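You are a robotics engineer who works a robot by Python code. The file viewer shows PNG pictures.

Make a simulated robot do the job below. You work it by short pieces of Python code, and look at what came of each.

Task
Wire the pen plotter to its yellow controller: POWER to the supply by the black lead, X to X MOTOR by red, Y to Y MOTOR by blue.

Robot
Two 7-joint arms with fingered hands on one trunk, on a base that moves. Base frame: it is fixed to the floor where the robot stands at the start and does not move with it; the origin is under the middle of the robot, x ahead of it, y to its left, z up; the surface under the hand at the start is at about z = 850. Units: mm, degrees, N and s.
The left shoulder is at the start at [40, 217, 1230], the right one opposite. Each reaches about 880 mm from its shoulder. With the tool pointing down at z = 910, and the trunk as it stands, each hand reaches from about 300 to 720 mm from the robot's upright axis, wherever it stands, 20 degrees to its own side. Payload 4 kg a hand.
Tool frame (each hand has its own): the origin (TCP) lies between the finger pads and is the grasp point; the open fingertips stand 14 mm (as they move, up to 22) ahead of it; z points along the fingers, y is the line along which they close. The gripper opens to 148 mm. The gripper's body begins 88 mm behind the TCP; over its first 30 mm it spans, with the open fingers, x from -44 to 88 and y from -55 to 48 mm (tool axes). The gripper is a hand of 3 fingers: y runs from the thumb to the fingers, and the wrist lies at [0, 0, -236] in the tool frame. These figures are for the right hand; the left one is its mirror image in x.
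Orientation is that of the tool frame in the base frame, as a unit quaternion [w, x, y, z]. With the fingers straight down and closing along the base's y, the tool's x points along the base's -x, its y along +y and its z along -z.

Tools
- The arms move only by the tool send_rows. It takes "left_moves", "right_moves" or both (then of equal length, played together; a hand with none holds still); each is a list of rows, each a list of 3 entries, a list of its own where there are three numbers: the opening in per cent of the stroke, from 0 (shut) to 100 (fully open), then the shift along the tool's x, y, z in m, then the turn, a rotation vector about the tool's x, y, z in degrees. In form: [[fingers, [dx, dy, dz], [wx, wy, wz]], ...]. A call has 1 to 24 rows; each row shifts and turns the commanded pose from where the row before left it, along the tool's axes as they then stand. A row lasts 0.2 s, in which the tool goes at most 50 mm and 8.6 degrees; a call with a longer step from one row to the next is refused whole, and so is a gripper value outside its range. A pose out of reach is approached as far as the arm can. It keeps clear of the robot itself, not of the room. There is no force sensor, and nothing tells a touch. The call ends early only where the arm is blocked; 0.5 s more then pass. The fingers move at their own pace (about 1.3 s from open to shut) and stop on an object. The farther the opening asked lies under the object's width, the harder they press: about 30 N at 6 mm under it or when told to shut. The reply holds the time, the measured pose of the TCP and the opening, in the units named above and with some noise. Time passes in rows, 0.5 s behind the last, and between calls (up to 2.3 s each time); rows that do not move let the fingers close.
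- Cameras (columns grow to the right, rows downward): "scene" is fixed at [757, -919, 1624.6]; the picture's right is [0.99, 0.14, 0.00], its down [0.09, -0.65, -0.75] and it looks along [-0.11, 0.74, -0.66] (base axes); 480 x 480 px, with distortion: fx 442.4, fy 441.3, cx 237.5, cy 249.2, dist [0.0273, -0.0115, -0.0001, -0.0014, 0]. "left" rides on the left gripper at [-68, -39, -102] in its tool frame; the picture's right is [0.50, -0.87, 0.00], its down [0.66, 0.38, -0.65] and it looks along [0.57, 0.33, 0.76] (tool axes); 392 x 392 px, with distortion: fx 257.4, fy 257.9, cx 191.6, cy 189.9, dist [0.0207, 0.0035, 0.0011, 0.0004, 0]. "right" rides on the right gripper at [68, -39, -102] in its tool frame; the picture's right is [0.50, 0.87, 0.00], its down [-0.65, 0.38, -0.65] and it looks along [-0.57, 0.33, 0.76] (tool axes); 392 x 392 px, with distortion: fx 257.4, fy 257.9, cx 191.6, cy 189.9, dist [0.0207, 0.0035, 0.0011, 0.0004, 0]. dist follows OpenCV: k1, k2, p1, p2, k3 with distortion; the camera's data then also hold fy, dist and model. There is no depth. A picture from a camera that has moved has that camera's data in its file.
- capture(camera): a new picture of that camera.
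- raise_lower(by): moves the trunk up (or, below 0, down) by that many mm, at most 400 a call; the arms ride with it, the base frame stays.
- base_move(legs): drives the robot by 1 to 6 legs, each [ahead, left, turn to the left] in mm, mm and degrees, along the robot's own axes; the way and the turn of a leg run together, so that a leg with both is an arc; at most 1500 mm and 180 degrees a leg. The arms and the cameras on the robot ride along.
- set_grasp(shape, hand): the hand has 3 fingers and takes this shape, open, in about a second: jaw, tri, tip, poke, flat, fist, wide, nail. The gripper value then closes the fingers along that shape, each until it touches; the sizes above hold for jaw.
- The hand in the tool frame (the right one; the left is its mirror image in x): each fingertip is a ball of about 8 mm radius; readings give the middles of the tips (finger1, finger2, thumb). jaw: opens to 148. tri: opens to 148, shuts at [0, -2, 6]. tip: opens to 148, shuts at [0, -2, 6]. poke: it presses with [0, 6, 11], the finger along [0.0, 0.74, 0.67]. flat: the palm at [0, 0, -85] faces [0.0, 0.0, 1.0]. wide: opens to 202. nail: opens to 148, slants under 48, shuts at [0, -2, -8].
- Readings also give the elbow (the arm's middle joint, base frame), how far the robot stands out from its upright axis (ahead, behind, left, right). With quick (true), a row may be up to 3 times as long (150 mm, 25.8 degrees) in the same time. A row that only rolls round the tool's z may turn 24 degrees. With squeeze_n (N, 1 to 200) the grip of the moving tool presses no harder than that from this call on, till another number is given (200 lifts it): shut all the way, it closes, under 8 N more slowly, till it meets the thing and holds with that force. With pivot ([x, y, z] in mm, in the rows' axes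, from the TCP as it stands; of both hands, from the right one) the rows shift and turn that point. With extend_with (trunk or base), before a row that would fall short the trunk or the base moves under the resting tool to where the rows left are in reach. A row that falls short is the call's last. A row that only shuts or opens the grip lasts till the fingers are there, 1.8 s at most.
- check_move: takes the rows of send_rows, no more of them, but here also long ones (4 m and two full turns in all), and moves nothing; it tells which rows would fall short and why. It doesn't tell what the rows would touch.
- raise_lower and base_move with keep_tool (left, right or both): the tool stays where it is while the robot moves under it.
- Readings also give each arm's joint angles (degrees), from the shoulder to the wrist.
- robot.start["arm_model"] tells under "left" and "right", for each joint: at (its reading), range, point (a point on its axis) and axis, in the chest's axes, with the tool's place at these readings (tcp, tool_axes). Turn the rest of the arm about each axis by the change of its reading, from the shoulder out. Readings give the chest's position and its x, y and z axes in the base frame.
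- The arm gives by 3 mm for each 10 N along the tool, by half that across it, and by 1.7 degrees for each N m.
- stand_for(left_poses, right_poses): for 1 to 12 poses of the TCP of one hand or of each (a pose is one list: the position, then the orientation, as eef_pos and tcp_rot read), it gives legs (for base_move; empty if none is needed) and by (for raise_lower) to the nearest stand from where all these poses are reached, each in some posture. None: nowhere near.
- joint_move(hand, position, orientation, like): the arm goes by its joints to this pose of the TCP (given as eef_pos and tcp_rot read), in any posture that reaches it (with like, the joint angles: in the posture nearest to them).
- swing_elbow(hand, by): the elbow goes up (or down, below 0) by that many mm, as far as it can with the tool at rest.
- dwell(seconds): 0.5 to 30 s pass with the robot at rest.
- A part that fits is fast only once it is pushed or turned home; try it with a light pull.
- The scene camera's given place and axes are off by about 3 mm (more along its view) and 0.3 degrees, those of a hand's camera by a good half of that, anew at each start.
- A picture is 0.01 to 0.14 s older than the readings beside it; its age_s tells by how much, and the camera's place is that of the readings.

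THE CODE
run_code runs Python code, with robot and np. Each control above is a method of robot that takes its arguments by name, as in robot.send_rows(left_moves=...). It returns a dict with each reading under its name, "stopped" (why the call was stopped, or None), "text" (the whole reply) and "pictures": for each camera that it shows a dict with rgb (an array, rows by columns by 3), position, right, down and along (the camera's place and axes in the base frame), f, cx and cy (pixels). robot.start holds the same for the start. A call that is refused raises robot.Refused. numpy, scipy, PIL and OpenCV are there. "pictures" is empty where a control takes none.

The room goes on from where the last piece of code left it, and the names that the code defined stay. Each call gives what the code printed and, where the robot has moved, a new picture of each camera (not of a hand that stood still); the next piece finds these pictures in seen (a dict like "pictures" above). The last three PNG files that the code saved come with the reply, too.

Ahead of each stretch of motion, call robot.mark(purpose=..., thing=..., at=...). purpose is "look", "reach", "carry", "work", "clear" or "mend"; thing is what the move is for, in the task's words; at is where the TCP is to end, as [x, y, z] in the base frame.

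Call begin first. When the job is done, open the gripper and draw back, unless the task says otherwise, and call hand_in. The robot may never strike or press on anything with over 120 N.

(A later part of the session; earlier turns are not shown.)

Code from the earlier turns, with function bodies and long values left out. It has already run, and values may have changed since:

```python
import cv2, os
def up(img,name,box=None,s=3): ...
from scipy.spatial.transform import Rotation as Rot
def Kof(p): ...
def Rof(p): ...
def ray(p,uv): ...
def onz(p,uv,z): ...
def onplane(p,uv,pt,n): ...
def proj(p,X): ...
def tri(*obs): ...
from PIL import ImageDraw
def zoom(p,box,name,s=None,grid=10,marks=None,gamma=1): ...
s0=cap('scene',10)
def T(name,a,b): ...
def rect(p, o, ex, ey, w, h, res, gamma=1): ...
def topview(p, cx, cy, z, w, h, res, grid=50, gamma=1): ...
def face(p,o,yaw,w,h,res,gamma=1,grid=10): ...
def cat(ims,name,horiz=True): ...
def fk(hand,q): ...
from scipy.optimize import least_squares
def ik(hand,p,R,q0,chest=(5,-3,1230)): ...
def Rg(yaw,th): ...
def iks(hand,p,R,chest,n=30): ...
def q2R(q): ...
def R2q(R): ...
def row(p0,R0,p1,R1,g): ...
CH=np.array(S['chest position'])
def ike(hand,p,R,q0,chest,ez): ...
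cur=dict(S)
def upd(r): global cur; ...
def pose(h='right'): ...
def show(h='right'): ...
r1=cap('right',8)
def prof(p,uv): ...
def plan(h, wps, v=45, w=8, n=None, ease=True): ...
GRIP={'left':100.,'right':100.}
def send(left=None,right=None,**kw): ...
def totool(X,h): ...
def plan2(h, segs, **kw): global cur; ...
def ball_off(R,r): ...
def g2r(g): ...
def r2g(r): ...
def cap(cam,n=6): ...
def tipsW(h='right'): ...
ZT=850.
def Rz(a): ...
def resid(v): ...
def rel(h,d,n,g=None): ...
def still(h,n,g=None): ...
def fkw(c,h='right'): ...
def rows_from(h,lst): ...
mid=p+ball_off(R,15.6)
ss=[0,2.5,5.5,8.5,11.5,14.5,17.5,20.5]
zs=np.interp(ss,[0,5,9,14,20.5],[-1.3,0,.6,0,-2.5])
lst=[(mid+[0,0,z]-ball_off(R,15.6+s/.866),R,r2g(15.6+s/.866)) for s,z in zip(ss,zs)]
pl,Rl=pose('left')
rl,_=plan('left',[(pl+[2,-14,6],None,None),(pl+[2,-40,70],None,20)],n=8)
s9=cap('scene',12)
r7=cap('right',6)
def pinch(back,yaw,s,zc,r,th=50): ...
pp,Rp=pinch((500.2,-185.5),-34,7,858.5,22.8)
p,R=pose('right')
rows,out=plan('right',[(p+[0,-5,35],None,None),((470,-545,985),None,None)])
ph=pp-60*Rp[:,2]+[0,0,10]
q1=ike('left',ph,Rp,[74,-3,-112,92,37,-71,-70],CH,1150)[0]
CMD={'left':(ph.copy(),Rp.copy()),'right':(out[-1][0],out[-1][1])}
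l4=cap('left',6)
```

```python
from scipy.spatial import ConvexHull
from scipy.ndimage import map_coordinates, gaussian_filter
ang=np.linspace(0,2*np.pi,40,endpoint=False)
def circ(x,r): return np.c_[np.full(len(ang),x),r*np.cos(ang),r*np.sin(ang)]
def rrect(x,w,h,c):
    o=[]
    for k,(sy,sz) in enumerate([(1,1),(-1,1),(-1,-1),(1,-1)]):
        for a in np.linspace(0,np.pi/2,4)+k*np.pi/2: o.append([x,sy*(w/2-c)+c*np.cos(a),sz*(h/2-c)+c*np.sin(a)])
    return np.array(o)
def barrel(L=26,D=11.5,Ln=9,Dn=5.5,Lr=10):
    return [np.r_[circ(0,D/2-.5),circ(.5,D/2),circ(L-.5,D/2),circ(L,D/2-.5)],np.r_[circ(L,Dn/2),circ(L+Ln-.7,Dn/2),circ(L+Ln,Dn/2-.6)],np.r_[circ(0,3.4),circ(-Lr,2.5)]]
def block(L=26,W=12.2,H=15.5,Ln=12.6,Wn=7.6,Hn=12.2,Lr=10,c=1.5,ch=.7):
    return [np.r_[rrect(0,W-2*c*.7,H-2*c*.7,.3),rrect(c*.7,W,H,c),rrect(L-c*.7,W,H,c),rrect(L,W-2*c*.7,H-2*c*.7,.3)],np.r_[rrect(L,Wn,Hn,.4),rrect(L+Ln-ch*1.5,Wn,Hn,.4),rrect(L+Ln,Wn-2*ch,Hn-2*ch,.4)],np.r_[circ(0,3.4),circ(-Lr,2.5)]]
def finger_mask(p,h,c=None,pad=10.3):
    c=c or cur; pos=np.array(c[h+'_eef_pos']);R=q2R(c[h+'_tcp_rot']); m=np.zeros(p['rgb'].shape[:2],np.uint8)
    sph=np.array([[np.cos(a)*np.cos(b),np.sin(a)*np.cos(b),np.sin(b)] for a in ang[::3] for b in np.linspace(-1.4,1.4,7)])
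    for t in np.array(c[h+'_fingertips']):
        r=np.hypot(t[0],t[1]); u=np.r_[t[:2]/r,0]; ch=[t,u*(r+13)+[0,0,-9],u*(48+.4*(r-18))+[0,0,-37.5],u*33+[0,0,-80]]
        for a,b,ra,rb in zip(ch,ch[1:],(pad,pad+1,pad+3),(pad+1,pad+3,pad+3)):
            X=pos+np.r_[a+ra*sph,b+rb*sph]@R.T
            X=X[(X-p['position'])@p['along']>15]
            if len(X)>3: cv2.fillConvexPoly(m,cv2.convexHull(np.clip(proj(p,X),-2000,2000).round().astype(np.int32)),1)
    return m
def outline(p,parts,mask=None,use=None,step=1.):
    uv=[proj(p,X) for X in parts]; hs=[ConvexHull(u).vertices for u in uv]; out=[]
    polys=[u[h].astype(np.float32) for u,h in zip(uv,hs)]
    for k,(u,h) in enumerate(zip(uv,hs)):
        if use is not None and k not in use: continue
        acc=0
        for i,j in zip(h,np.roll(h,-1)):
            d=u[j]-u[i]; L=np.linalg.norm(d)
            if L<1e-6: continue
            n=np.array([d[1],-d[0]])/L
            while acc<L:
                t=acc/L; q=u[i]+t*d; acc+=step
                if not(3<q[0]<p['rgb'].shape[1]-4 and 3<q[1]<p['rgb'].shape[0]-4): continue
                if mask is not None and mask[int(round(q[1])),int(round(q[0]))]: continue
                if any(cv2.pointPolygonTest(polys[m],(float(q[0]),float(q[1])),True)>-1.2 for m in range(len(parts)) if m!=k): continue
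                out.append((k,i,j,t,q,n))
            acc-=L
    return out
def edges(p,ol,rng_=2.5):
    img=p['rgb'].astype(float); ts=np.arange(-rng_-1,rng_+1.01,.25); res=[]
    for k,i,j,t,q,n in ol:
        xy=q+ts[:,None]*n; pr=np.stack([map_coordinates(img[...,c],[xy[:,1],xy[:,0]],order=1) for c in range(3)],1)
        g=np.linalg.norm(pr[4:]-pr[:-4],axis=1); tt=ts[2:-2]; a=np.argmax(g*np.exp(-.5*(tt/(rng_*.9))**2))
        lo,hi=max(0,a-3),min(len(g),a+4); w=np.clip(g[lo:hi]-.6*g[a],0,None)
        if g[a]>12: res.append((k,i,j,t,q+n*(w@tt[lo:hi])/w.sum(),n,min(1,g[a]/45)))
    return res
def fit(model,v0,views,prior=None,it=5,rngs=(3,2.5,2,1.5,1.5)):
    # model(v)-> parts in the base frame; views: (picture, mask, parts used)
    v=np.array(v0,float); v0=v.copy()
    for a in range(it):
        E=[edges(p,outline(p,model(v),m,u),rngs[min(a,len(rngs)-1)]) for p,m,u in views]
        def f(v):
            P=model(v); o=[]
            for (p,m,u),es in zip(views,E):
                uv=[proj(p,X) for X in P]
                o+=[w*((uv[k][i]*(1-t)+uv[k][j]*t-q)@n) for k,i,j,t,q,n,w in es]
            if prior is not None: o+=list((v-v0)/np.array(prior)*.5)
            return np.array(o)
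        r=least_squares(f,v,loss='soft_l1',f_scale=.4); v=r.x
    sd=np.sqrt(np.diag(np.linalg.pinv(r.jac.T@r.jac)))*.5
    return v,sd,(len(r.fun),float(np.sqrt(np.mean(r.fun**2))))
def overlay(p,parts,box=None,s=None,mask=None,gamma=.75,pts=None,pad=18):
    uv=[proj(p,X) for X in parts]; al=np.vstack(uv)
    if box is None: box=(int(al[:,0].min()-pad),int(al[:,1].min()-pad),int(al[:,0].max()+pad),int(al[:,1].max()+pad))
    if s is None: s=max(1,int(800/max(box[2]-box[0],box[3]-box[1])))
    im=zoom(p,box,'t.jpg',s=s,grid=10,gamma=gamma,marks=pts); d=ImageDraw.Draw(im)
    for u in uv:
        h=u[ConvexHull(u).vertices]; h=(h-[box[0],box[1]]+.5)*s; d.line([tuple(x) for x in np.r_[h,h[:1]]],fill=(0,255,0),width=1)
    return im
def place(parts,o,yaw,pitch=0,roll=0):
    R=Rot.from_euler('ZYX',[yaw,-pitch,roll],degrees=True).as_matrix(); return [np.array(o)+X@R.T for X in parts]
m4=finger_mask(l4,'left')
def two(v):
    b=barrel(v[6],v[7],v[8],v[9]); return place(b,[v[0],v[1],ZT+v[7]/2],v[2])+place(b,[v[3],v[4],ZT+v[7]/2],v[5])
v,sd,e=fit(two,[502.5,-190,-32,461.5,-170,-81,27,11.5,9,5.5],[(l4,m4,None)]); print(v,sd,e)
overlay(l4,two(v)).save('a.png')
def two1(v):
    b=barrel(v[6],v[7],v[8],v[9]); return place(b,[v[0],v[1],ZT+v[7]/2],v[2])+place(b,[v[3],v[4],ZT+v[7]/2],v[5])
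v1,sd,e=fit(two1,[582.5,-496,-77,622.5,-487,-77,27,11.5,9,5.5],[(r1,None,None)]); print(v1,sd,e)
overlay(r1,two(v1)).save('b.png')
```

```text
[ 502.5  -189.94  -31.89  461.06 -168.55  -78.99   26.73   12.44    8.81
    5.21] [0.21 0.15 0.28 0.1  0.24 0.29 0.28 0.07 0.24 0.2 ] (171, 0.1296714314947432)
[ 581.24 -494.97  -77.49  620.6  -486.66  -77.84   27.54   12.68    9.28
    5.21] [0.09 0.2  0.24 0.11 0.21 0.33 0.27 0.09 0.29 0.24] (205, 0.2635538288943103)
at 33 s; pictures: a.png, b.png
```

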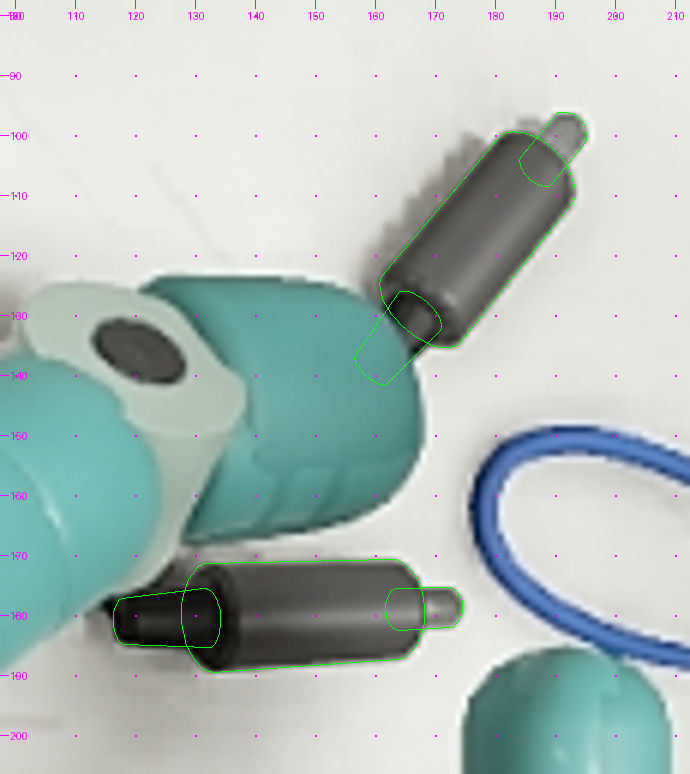

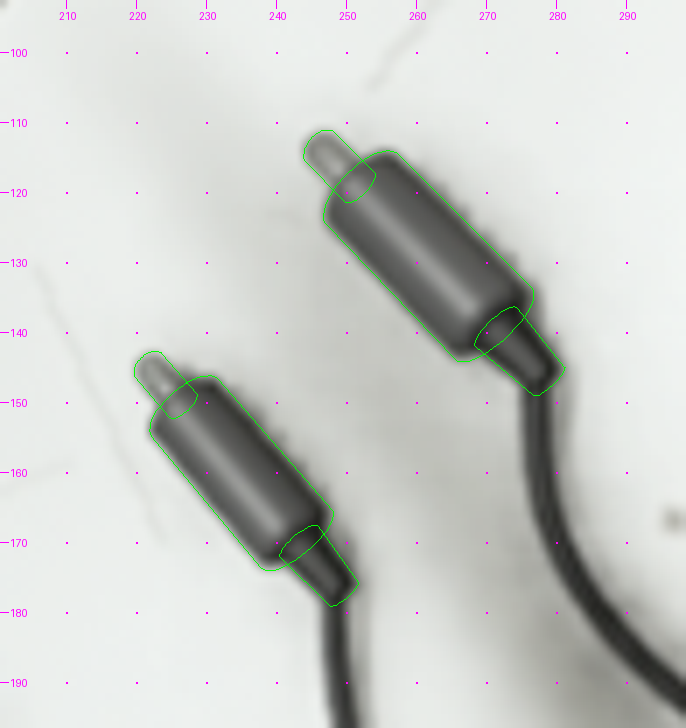

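```python
BARREL=barrel(27,12.5,9,5.3)
def cpose(h): return CMD[h][0].copy(),CMD[h][1].copy()
def mk(h,segs,**kw):
    # rows from the commanded pose through the given commanded poses
    global cur
    keep=cur; cur=dict(cur); cur[h+'_eef_pos']=CMD[h][0]; cur[h+'_tcp_rot']=R2q(CMD[h][1])
    try: rows,out=plan2(h,segs,**kw)
    finally: cur=keep
    return rows
def adv(h,rows):
    p,R=cpose(h)
    for g,d,w in rows: p=p+R@np.array(d)*1000; R=R@Rot.from_rotvec(np.radians(w)).as_matrix()
    return p,R
def go(left=None,right=None,**kw):
    if left and right:
        n=max(len(left),len(right)); left=left+[[left[-1][0],[0,0,0],[0,0,0]]]*(n-len(left)); right=right+[[right[-1][0],[0,0,0],[0,0,0]]]*(n-len(right))
    r=send(left=left,right=right,**kw)
    for h,rw in(('left',left),('right',right)):
        if rw:
            CMD[h]=adv(h,rw); p,R=pose(h)
            print(h,'meas',p,'-cmd',p-CMD[h][0],'rot',np.degrees(Rot.from_matrix(R@CMD[h][1].T).as_rotvec()),'w',cur[h+'_width'],'tips',cur[h+'_fingertips'],'q',np.round(cur[h+'_joint angles']),'t',cur['time_s'])
    extra=[l for l in r['text'].split('\n') if ':' not in l or 'short' in l or 'block' in l]
    if extra: print(extra)
    return r
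def crel(h,d,n,g=None):
    R=CMD[h][1]; return [[GRIP[h] if g is None else g,[float(x) for x in R.T@np.array(d,float)/1000/n],[0,0,0]] for _ in range(n)]
TH=55
pp,Rp=pinch((502.5,-189.9),-31.9,5.5,858,16.45,TH); print(pp)
bias=np.array([1.2,-1.2,0.2])
r=go(left=mk('left',[[(pp+[-6,4,28]-bias,Rp,r2g(21)),(pp+[0,0,14]-bias,Rp,r2g(20.5))]],v=22))
l5=cap('left',6); m5=finger_mask(l5,'left')
v,sd,e=fit(lambda v:place(BARREL,[v[0],v[1],856.25],v[2]),[502.5,-189.9,-31.9],[(l5,m5,None)]); print(v,sd,e)
overlay(l5,place(BARREL,[v[0],v[1],856.25],v[2]),pad=60).save('a.png'); print(tipsW('left'))
```

```text
[ 507.   -192.7   868.18]
left meas [ 504.9 -192.8  879.2] -cmd [-0.9  -1.3  -2.78] rot [ 0.08 -0.15 -0.15] w 24.8 tips [[-17.9, 9.8, 6.4], [18.0, 10.1, 6.2], [-0.4, -20.7, 5.8]] q [  73.   -3. -112.   97.   33.  -80.  -60.] t 34.6
[ 502.73 -189.64  -31.89] [0.07 0.08 0.19] (116, 0.36817031855609555)
[[ 514.11 -177.41  867.55]
 [ 494.77 -207.66  867.32]
 [ 519.17 -201.3   892.86]]
at 35 s; pictures: scene, left, a.png
```

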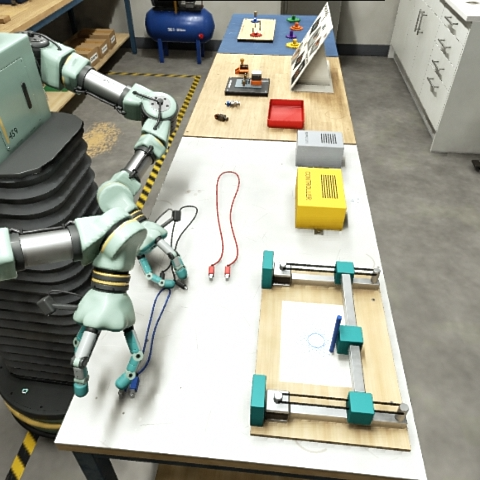

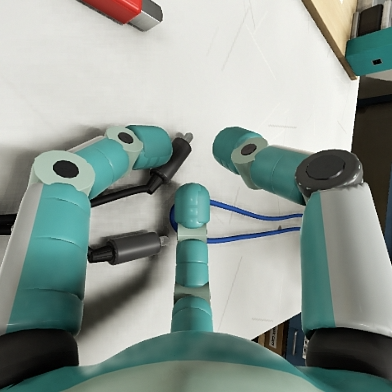

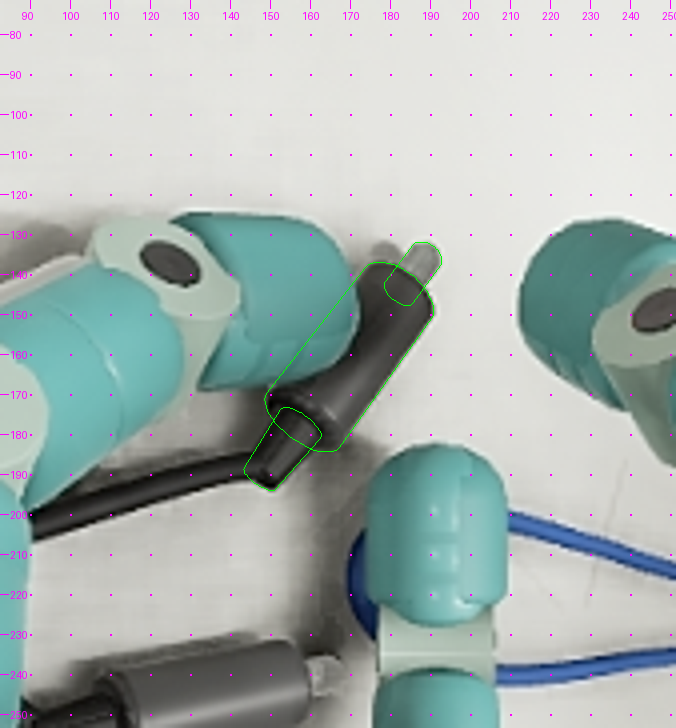

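```python
rows=crel('left',[2.3,0.3,-9.5],3)+crel('left',[0,0,-1.2],1,g=8)+still('left',2,g=0)
r=go(left=rows); print(tipsW('left'))
l6=cap('left',8); c6=dict(cur); m6=finger_mask(l6,'left',pad=9.5)
v,sd,e=fit(lambda v:place(BARREL,[v[0],v[1],856.25],v[2]),[502.7,-189.6,-31.9],[(l6,m6,None)]); print(v,sd,e)
overlay(l6,place(BARREL,[v[0],v[1],856.25],v[2]),pad=50).save('a.png')
s11=cap('scene',8); zoom(s11,(130,240,210,320),'b.png',s=10,gamma=.7)
```

```text
left meas [ 507.4 -190.6  872.9] -cmd [-0.7   0.6   1.62] rot [-0.19 -0.19 -0.2 ] w 0.7 tips [[-9.2, 4.1, 7.5], [11.5, -0.6, 6.1], [-0.1, -5.8, 5.1]] q [  73.   -3. -113.   96.   32.  -78.  -60.] t 36.9
[[ 515.53 -184.85  865.25]
 [ 505.82 -203.19  869.93]
 [ 513.8  -194.5   874.76]]
[ 501.81 -189.4   -33.57] [0.17 0.17 0.37] (64, 0.9285893175032619)
at 37 s; pictures: scene, left, a.png, b.png
```

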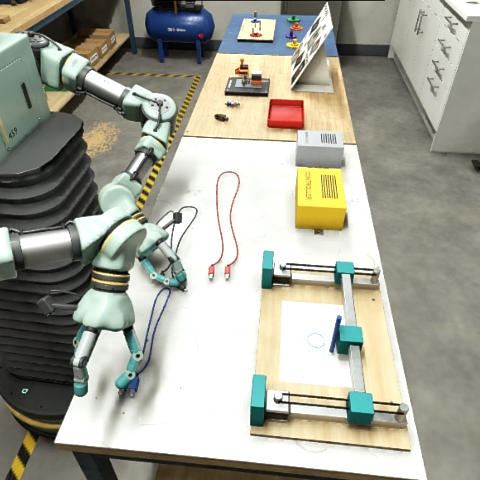

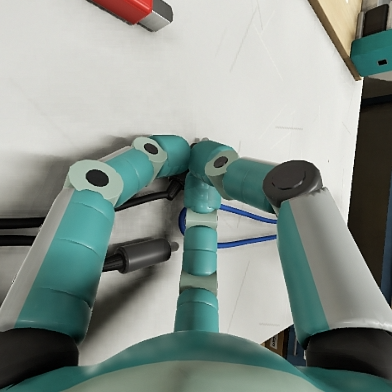

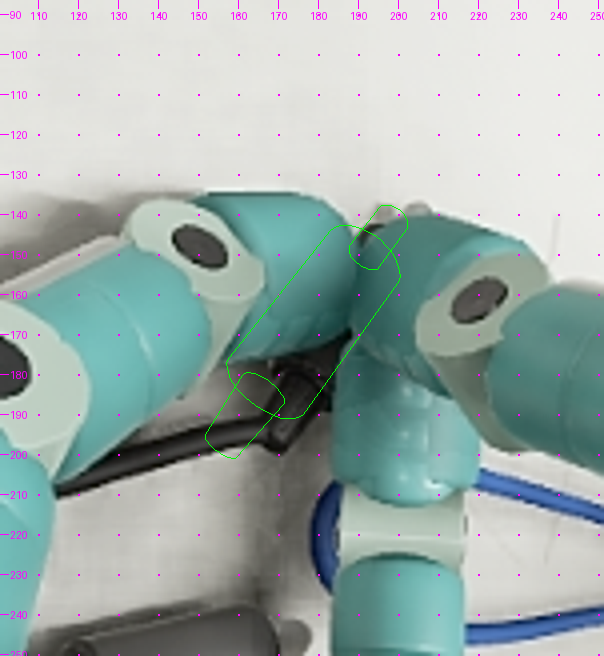

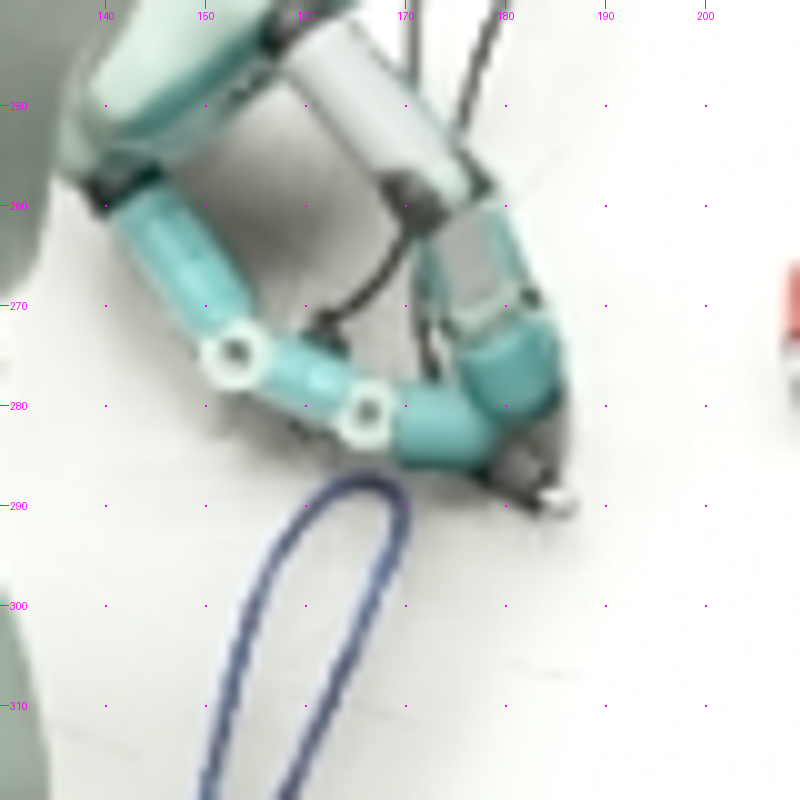

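```python
robot.mark(purpose='mend',thing='first plug of the black lead',at=[507,-191,882])
rows=crel('left',[0,0,8],1,g=0)+crel('left',[0,0,6],2,g=r2g(21))+still('left',1,g=r2g(21))
r=go(left=rows); print(tipsW('left'))
l7=cap('left',8); m7=finger_mask(l7,'left',pad=9.5)
topview(l7,500,-195,854,120,100,.12,10,gamma=.8).save('b.png')
zoom(l7,(90,100,270,280),'a.png',s=5,gamma=.8)
```

```text
left meas [ 508.3 -191.1  885.3] -cmd [0.2  0.1  0.02] rot [ 0.14 -0.06 -0.04] w 25.2 tips [[-18.1, 9.6, 6.0], [17.8, 9.7, 6.7], [0.2, -20.8, 6.7]] q [  74.   -3. -112.   97.   34.  -79.  -61.] t 38.2
[[ 517.38 -175.4   874.04]
 [ 498.83 -206.14  873.46]
 [ 522.96 -200.52  898.49]]
at 38 s; pictures: scene, left, b.png, a.png
```

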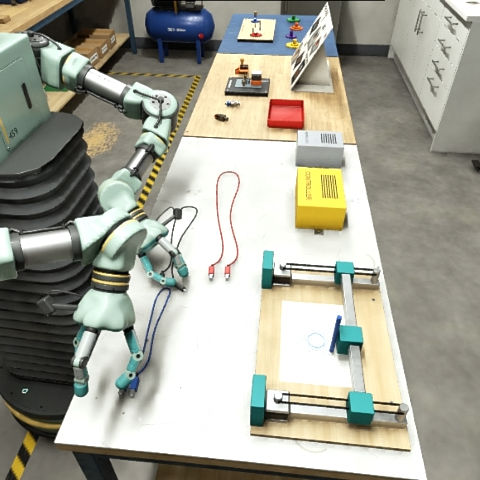

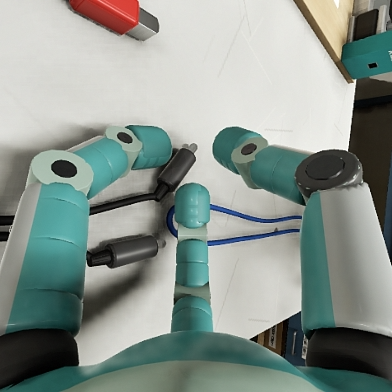

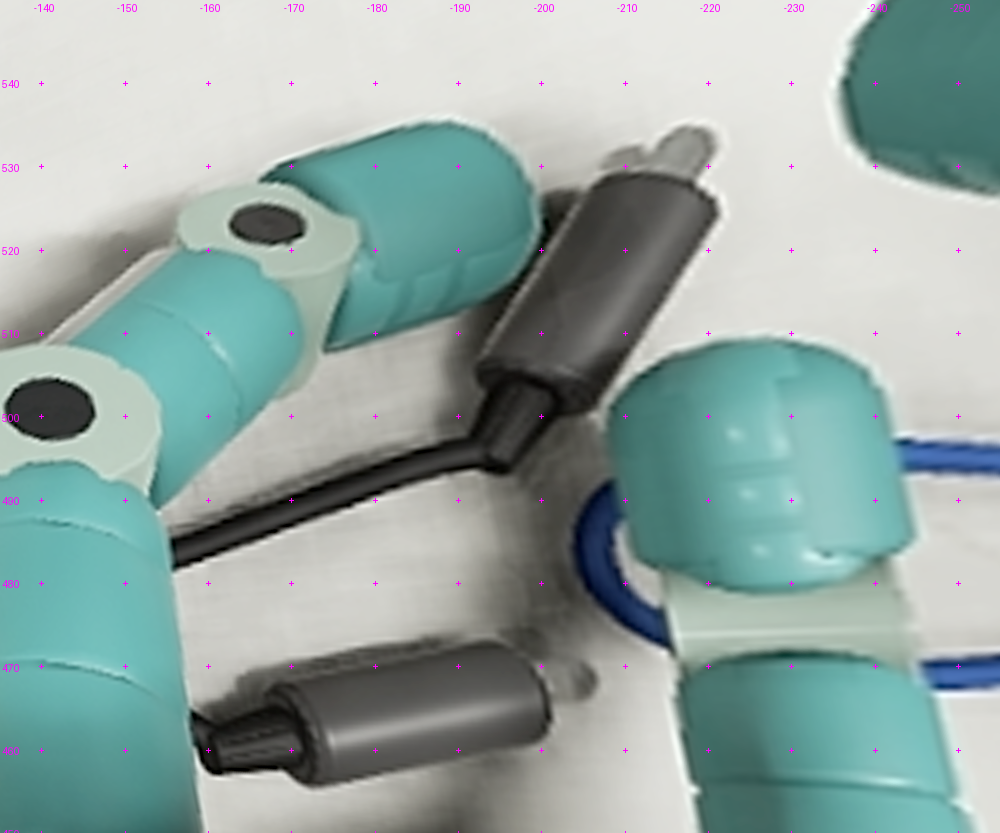

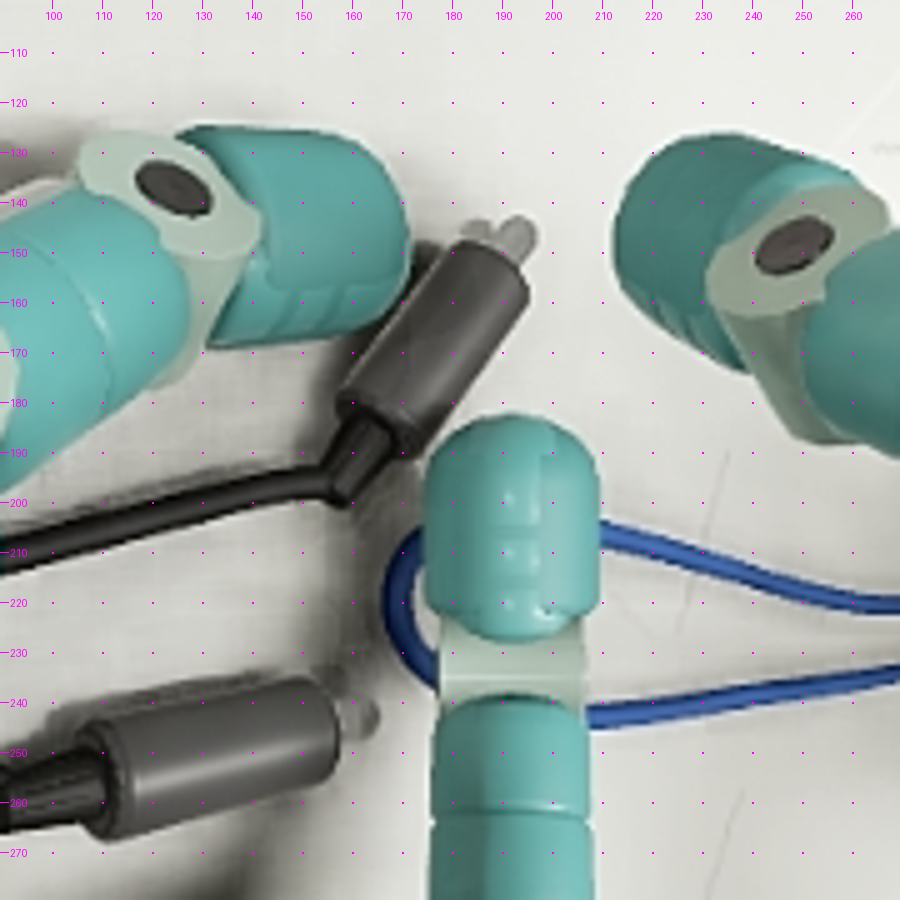

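```python
def fitb(p,h,v0,z=856.25,pad=9.5,parts=None):
    parts=parts or BARREL
    v,sd,e=fit(lambda v:place(parts,[v[0],v[1],z],v[2]),v0,[(p,finger_mask(p,h,pad=pad),None)]); print('plug',v,sd,e); return v
v=fitb(l7,'left',[503,-198.5,-33])
f=Rz(v[2])[:,0]; lf=Rz(v[2])[:,1]
a,Ra=pinch(v[:2],v[2],11,862.5,21,TH)
r=go(left=mk('left',[[(a+[0,0,8],Ra,None),(a+2*lf,Ra,None),(a+28*lf,Ra,None)]],v=9))
print(tipsW('left'))
l8=cap('left',8)
topview(l8,510,-185,856.25,120,100,.12,10,gamma=.8).save('b.png')
```

```text
plug [ 502.61 -196.55  -32.85] [0.08 0.08 0.21] (127, 0.3795686650544087)
left meas [ 529.2 -180.   874.4] -cmd [ 1.23 -0.4  -0.14] rot [ 0.06  0.   -0.  ] w 25.3 tips [[-18.1, 9.6, 6.0], [17.8, 9.7, 6.7], [0.2, -20.8, 6.7]] q [  74.   -1. -113.   95.   31.  -73.  -63.] t 40.1
[[ 538.52 -164.46  863.11]
 [ 519.48 -194.9   862.6 ]
 [ 543.72 -189.63  887.59]]
at 40 s; pictures: scene, left, b.png
```

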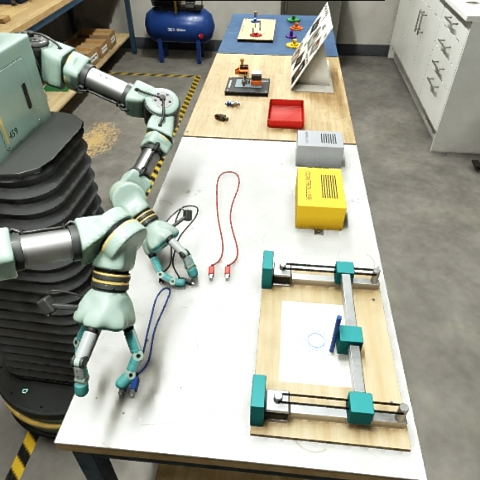

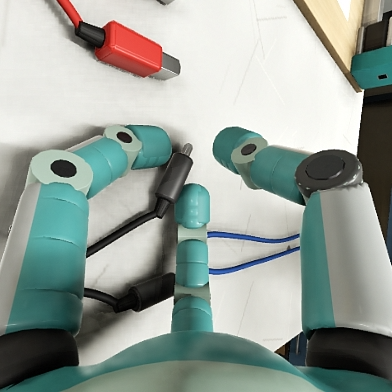

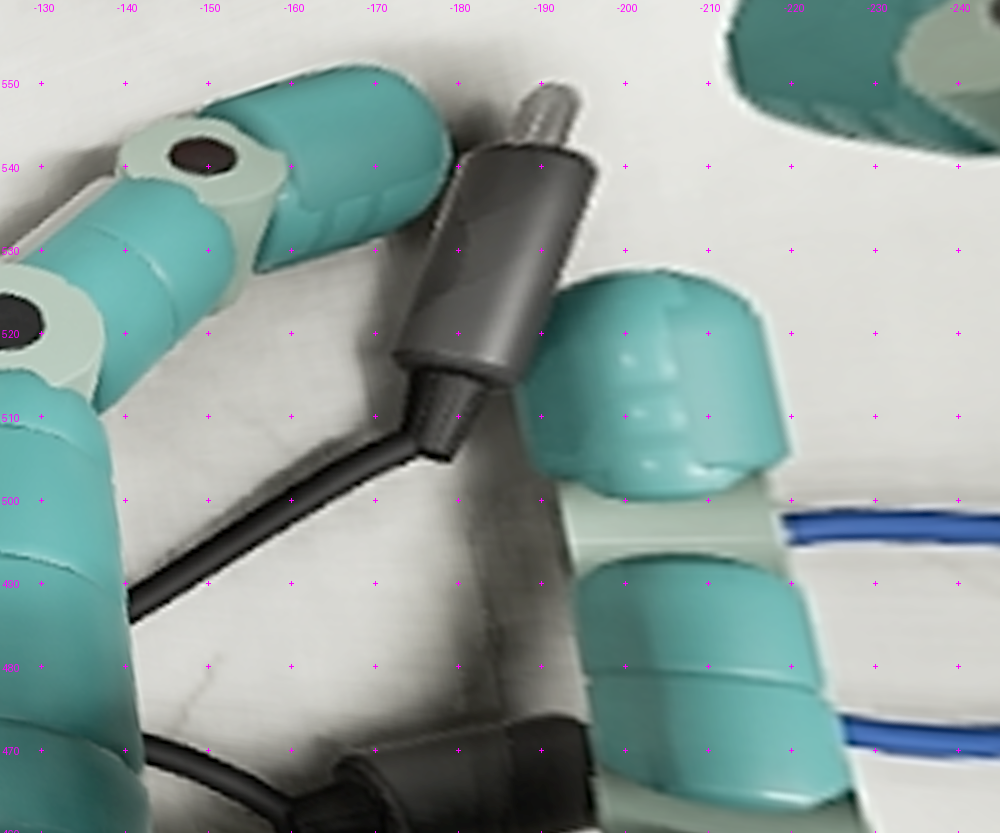

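```python
v=fitb(l8,'left',[516,-179.5,-19])
a,Ra=pinch(v[:2],v[2],4.5,857,21,TH); print(a)
bias=np.array([.7,-.2,0])
robot.mark(purpose='reach',thing='first plug of the black lead',at=a.tolist())
r=go(left=mk('left',[[(a-bias+[0,0,4.5],Ra,None),(a-bias,Ra,None)]],v=5,w=7)+still('left',1))
print(tipsW('left'))
l9=cap('left',8); v9=fitb(l9,'left',v)
overlay(l9,place(BARREL,[v9[0],v9[1],856.25],v9[2]),pad=50).save('a.png')
s12=cap('scene',8); zoom(s12,(140,235,220,315),'b.png',s=10,gamma=.7)
```

```text
plug [ 514.98 -179.02  -20.47] [0.08 0.09 0.22] (140, 0.5047898060676147)
[ 520.23 -180.98  869.04]
left meas [ 520.6 -180.5  869.9] -cmd [1.07 0.28 0.86] rot [ 0.03  0.32 -0.12] w 25.1 tips [[-18.1, 9.6, 6.0], [17.8, 9.7, 6.7], [0.2, -20.8, 6.7]] q [  69.   -6. -109.   92.   38.  -91.  -54.] t 41.4
[[ 526.35 -163.34  858.57]
 [ 514.2  -197.13  858.14]
 [ 536.91 -186.82  883.  ]]
plug [ 513.77 -179.06  -19.29] [0.09 0.08 0.21] (145, 0.5426051130304548)
at 41 s; pictures: scene, left, a.png, b.png
```

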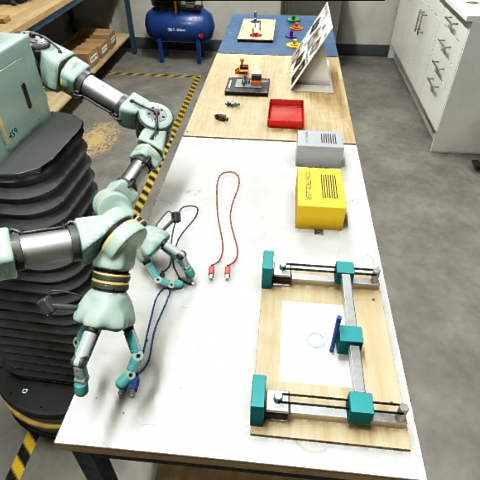

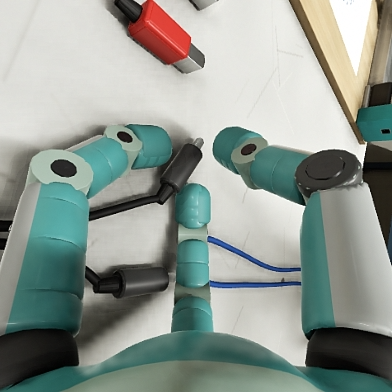

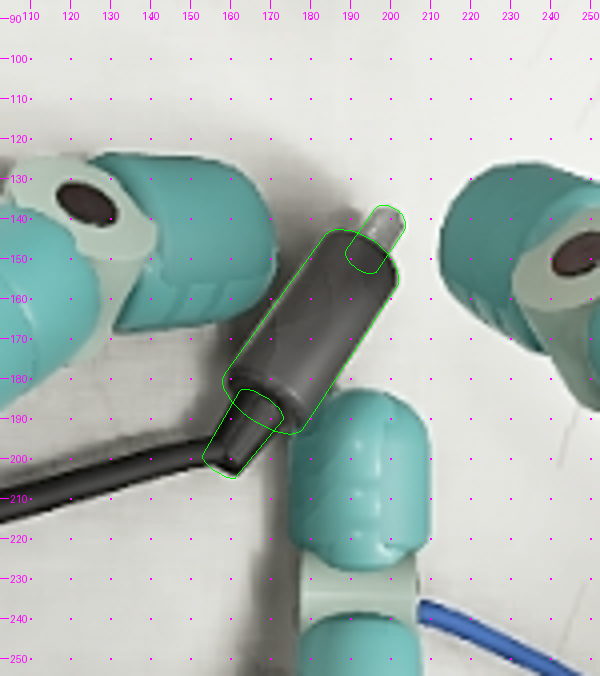

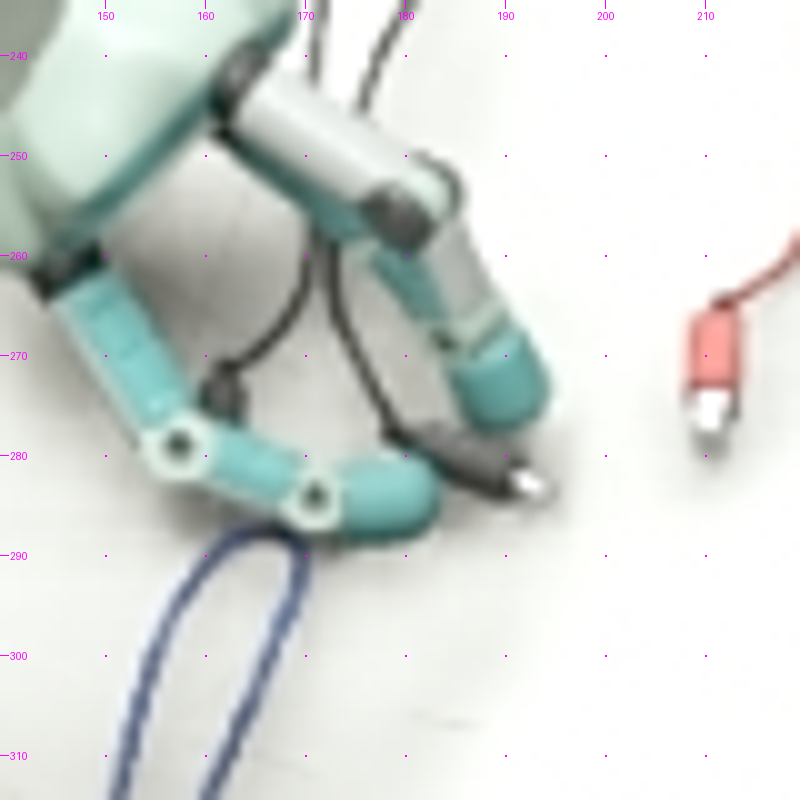

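```python
rows=crel('left',[0,0,-1.3],1)+crel('left',[0,0,-1.7],2,g=r2g(13.5))+still('left',3,g=r2g(13.5))
r=go(left=rows,squeeze_n=6)
print(tipsW('left'))
l10=cap('left',8); v10=fitb(l10,'left',v9,pad=9)
overlay(l10,place(BARREL,[v10[0],v10[1],856.25],v10[2]),pad=50).save('a.png')
```

```text
left meas [ 519.7 -181.8  867.1] -cmd [ 0.17 -1.02  1.06] rot [ 0.11  0.38 -0.09] w 12.8 tips [[-11.9, 4.8, 3.9], [12.0, 4.5, 3.9], [-0.9, -7.7, 2.5]] q [  69.   -6. -109.   91.   37.  -90.  -54.] t 43.0
[[ 524.25 -170.8   860.92]
 [ 516.02 -193.24  861.18]
 [ 526.1  -183.24  871.93]]
plug [ 515.37 -180.96  -19.13] [0.08 0.09 0.2 ] (77, 0.49218807603442183)
at 43 s; pictures: scene, left, a.png
```

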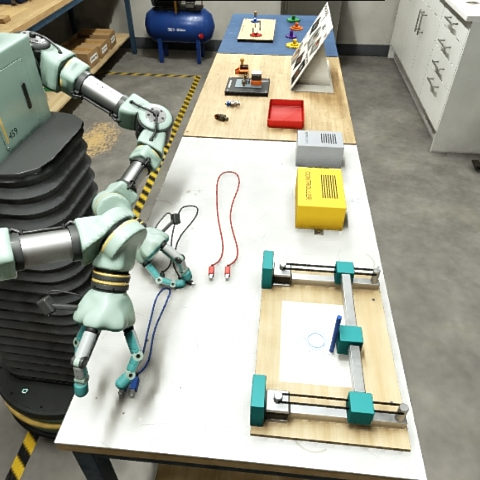

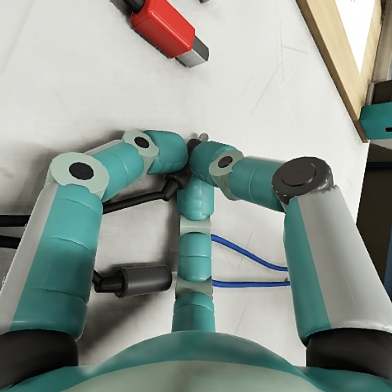

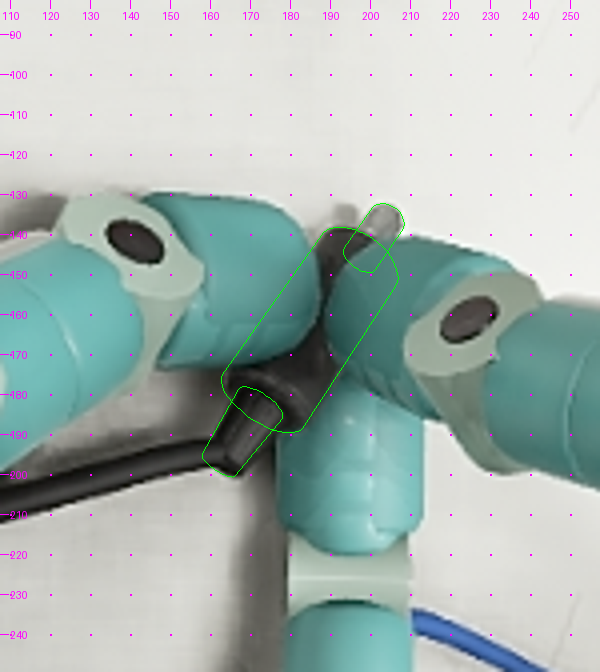

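```python
robot.mark(purpose='carry',thing='first plug of the black lead',at=[738,465,900])
r=go(left=crel('left',[0,0,18],3))
print(tipsW('left'))
l11=cap('left',8)
a=zoom(l10,(140,110,240,220),'t.jpg',s=6,gamma=.7); b=zoom(l11,(140,110,240,220),'t.jpg',s=6,gamma=.7); cat([a,b],'a.png')
s13=cap('scene',8); zoom(s13,(140,235,220,315),'b.png',s=10,gamma=.7)
```

```text
left meas [ 520.2 -181.2  884.6] -cmd [ 0.67 -0.42  0.56] rot [ 0.11  0.38 -0.09] w 12.0 tips [[-11.9, 4.8, 3.9], [11.7, 6.2, 5.4], [0.1, -6.5, 3.4]] q [  70.   -5. -108.   94.   40.  -92.  -55.] t 44.2
[[ 524.75 -170.2   878.42]
 [ 516.85 -192.44  876.42]
 [ 526.29 -183.59  887.93]]
at 44 s; pictures: scene, left, a.png, b.png
```

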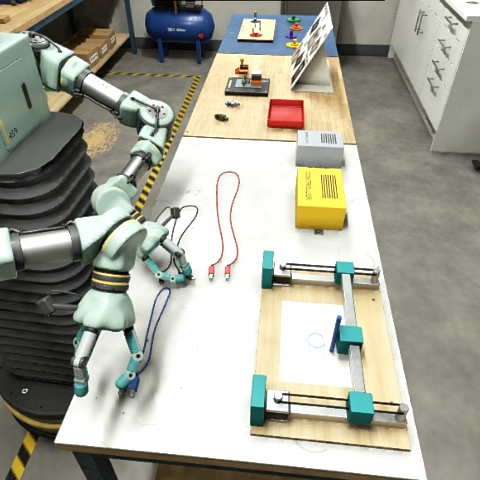

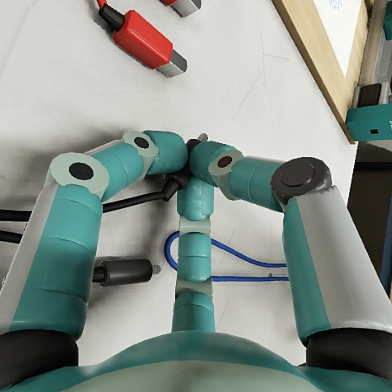

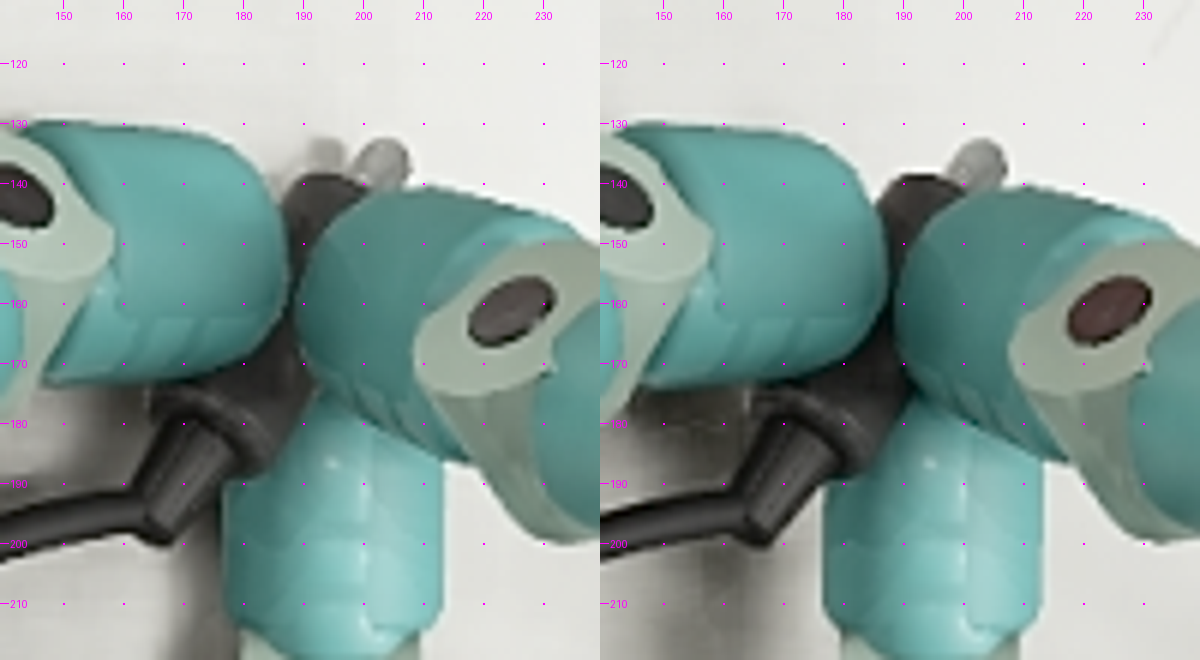

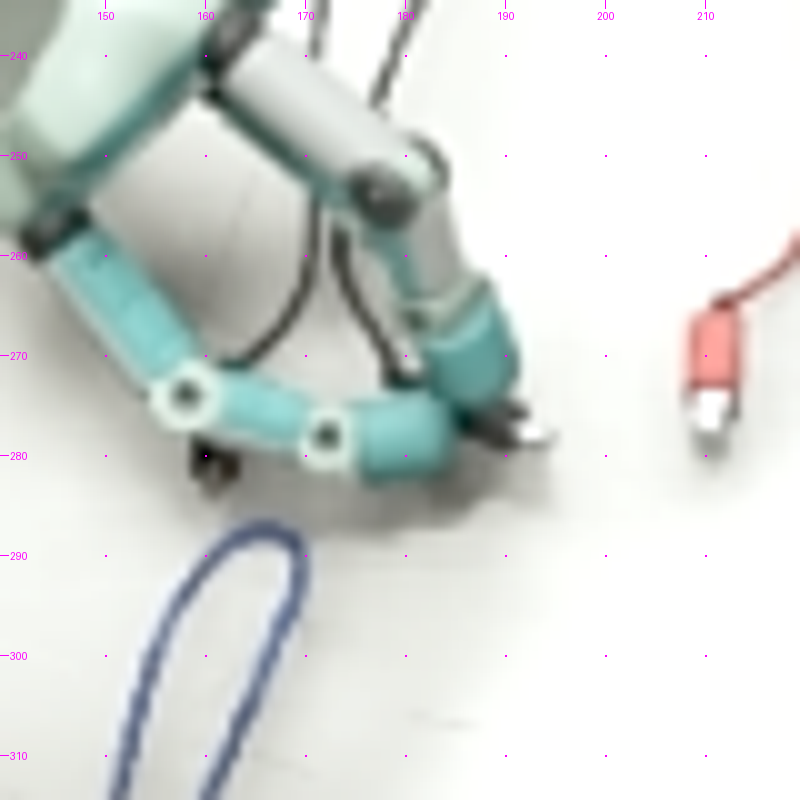

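```python
def toolcam(p,h):
    s=-1 if h=='left' else 1; e=np.radians(40.9); q=dict(p)
    q['position']=np.array([s*68.,-39.2,-102.]); q['along']=np.array([-s*.866*np.sin(e),.5*np.sin(e),np.cos(e)]); q['right']=np.array([.5,s*.866,0]); q['down']=np.cross(q['along'],q['right']); return q
def camat(p,h,pos,R):
    q=toolcam(p,h); q['position']=np.array(pos)+R@q['position']
    for k in('right','down','along'): q[k]=R@q[k]
    return q
print('cam in tool',totool(l11['position'],'left'),pose('left')[1].T@l11['along'],pose('left')[1].T@l11['right'],toolcam(l11,'left')['down'],pose('left')[1].T@l11['down'])
# 'level' frame: the hand at the origin with yaw 0, tilt TH
def level(p,h,th): return camat(p,h,[0,0,0],Rg(0,th))
L11=level(l11,'left',TH); m11=finger_mask(l11,'left',pad=9)
def teal(p):
    a=p['rgb'].astype(int); m=((a[...,1]-a[...,0]>14)&(a[...,1]-a[...,2]>-14)).astype(np.uint8); return cv2.dilate(m,np.ones((5,5),np.uint8))
m11=teal(l11)
print(np.array(cur['left_fingertips'])@Rg(0,TH).T)
for pr in ([9,9,9,9,1e-3],[9,9,9,9,9],[9,1e-3,9,9,9],[9,1e-3,9,9,1e-3]):
    v,sd,e=fit(lambda v:place(BARREL,v[:3],v[3],v[4]),[-4.5,0,-10.5,1,0],[(L11,m11,None)],prior=pr); print(v,sd,e)
overlay(L11,place(BARREL,v[:3],v[3],v[4]),pad=20).save('a.png')
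L9=level(l9,'left',TH)
for pr in ([9,9,9,9,1e-3],[9,9,9,9,9]):
    print('before closing',fit(lambda v:place(BARREL,v[:3],v[3],v[4]),[-7,-1,-13.6,1,0],[(L9,teal(l9),None)],prior=pr))
for uv,z in [((295.3,165.3),850),((297.3,145.5),928),((297.3,129.5),928),((295,227.5),850),((297.3,205.3),928),((297.2,166.7),928)]: print(onz(s0,uv,z))
rows=mk('left',[[((505,-100,970),Rg(-18,TH),None),((505,250,990),Rg(-8,TH),None),((560,420,970),Rg(0,TH),None),((630,455,930),Rg(2.4,TH),None)]])
print(len(rows),robot.check_move(left_moves=rows)['text'])
```

```text
cam in tool [ -68.06  -37.72 -100.97] [0.57 0.33 0.76] [ 0.5  -0.87 -0.  ] [ 0.65  0.38 -0.65] [ 0.65  0.38 -0.65]
[[  0.44  11.9   -6.17]
 [  0.87 -11.7   -8.18]
 [  6.51  -0.1    3.37]]
[ -4.95  -1.42 -11.17   2.67  -0.  ] [0.26 0.3  0.4  0.25 0.  ] (70, 0.42669453515851746)
[-6.68  1.08 -7.56  0.18 -3.24] [0.69 0.96 1.39 0.93 1.15] (66, 0.38502288878819013)
[-5.9   0.   -9.11  1.19 -1.98] [0.1  0.   0.12 0.22 0.35] (70, 0.3894041974314792)
[-6.15 -0.   -9.34  1.96 -0.  ] [0.13 0.   0.14 0.23 0.  ] (74, 0.5104815583365546)
before closing (array([ -7.58,  -1.37, -13.31,   0.98,  -0.  ]), array([0.26, 0.26, 0.34, 0.21, 0.  ]), (156, 0.5051370628531587))
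before closing (array([ -8.48,   0.11, -11.04,  -0.66,  -2.71]), array([0.34, 0.48, 0.73, 0.49, 0.76]), (157, 0.437038122965513))
[762.34 404.71 850.  ]
[762.41 396.73 928.  ]
[757.47 510.45 928.  ]
[777.25  66.22 850.  ]
[776.82  63.99 928.  ]
[767.87 264.04 928.  ]
18 every row is in reach
left fingertips at the last pose, as now bent (base frame): [[630.0, 467.0, 923.0], [632.0, 443.0, 923.0], [637.0, 455.0, 933.0]]
at 44 s; pictures: scene, a.png
```

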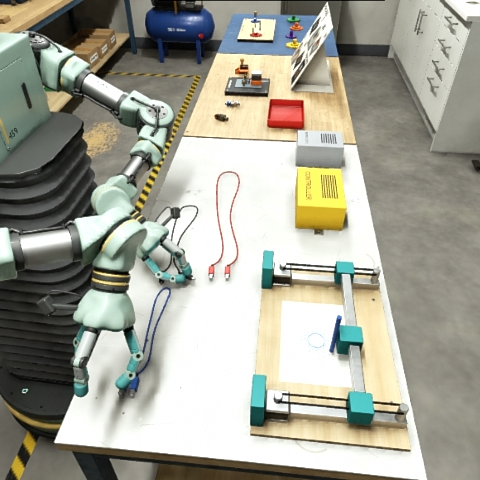

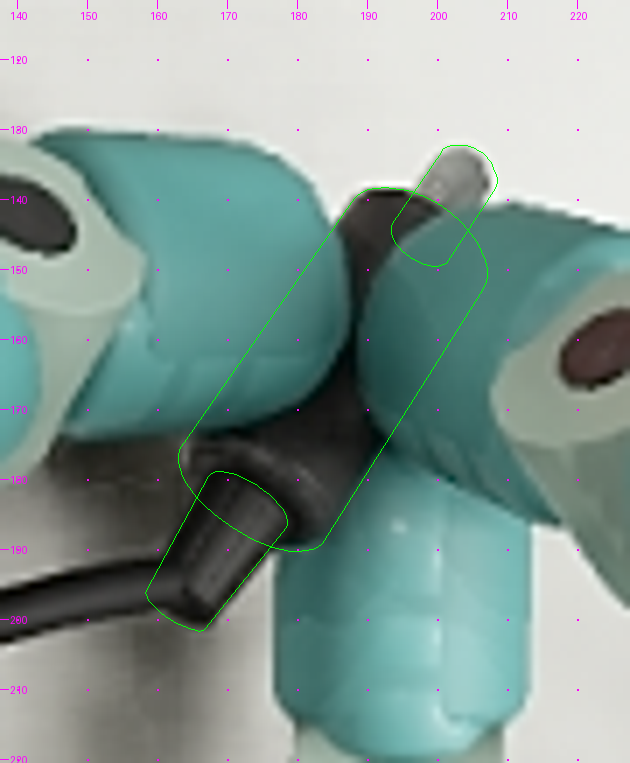

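```python
rows=mk('left',[[((505,-100,960),Rg(-18,TH),None),((495,250,975),Rg(-8,TH),None),((550,425,960),Rg(-2,TH),None),((640,452,930),Rg(0,TH),None)]],v=40)
r=go(left=rows)
l12=cap('left',8); s14=cap('scene',8)
zoom(l12,(0,0,392,392),'a.png',s=3,grid=20)
topview(s14,620,130,850,900,500,.8).save('b.png')
```

```text
left meas [639.4 453.7 928.7] -cmd [-0.6  1.7 -1.3] rot [ 0.4   0.09 -0.07] w 12.2 tips [[-12.7, 4.8, 4.3], [11.7, 2.9, 4.8], [0.1, -7.2, 2.7]] q [  84.   66. -112.   92.   26.  -28.  -92.] t 49.6
at 50 s; pictures: scene, left, a.png, b.png
```

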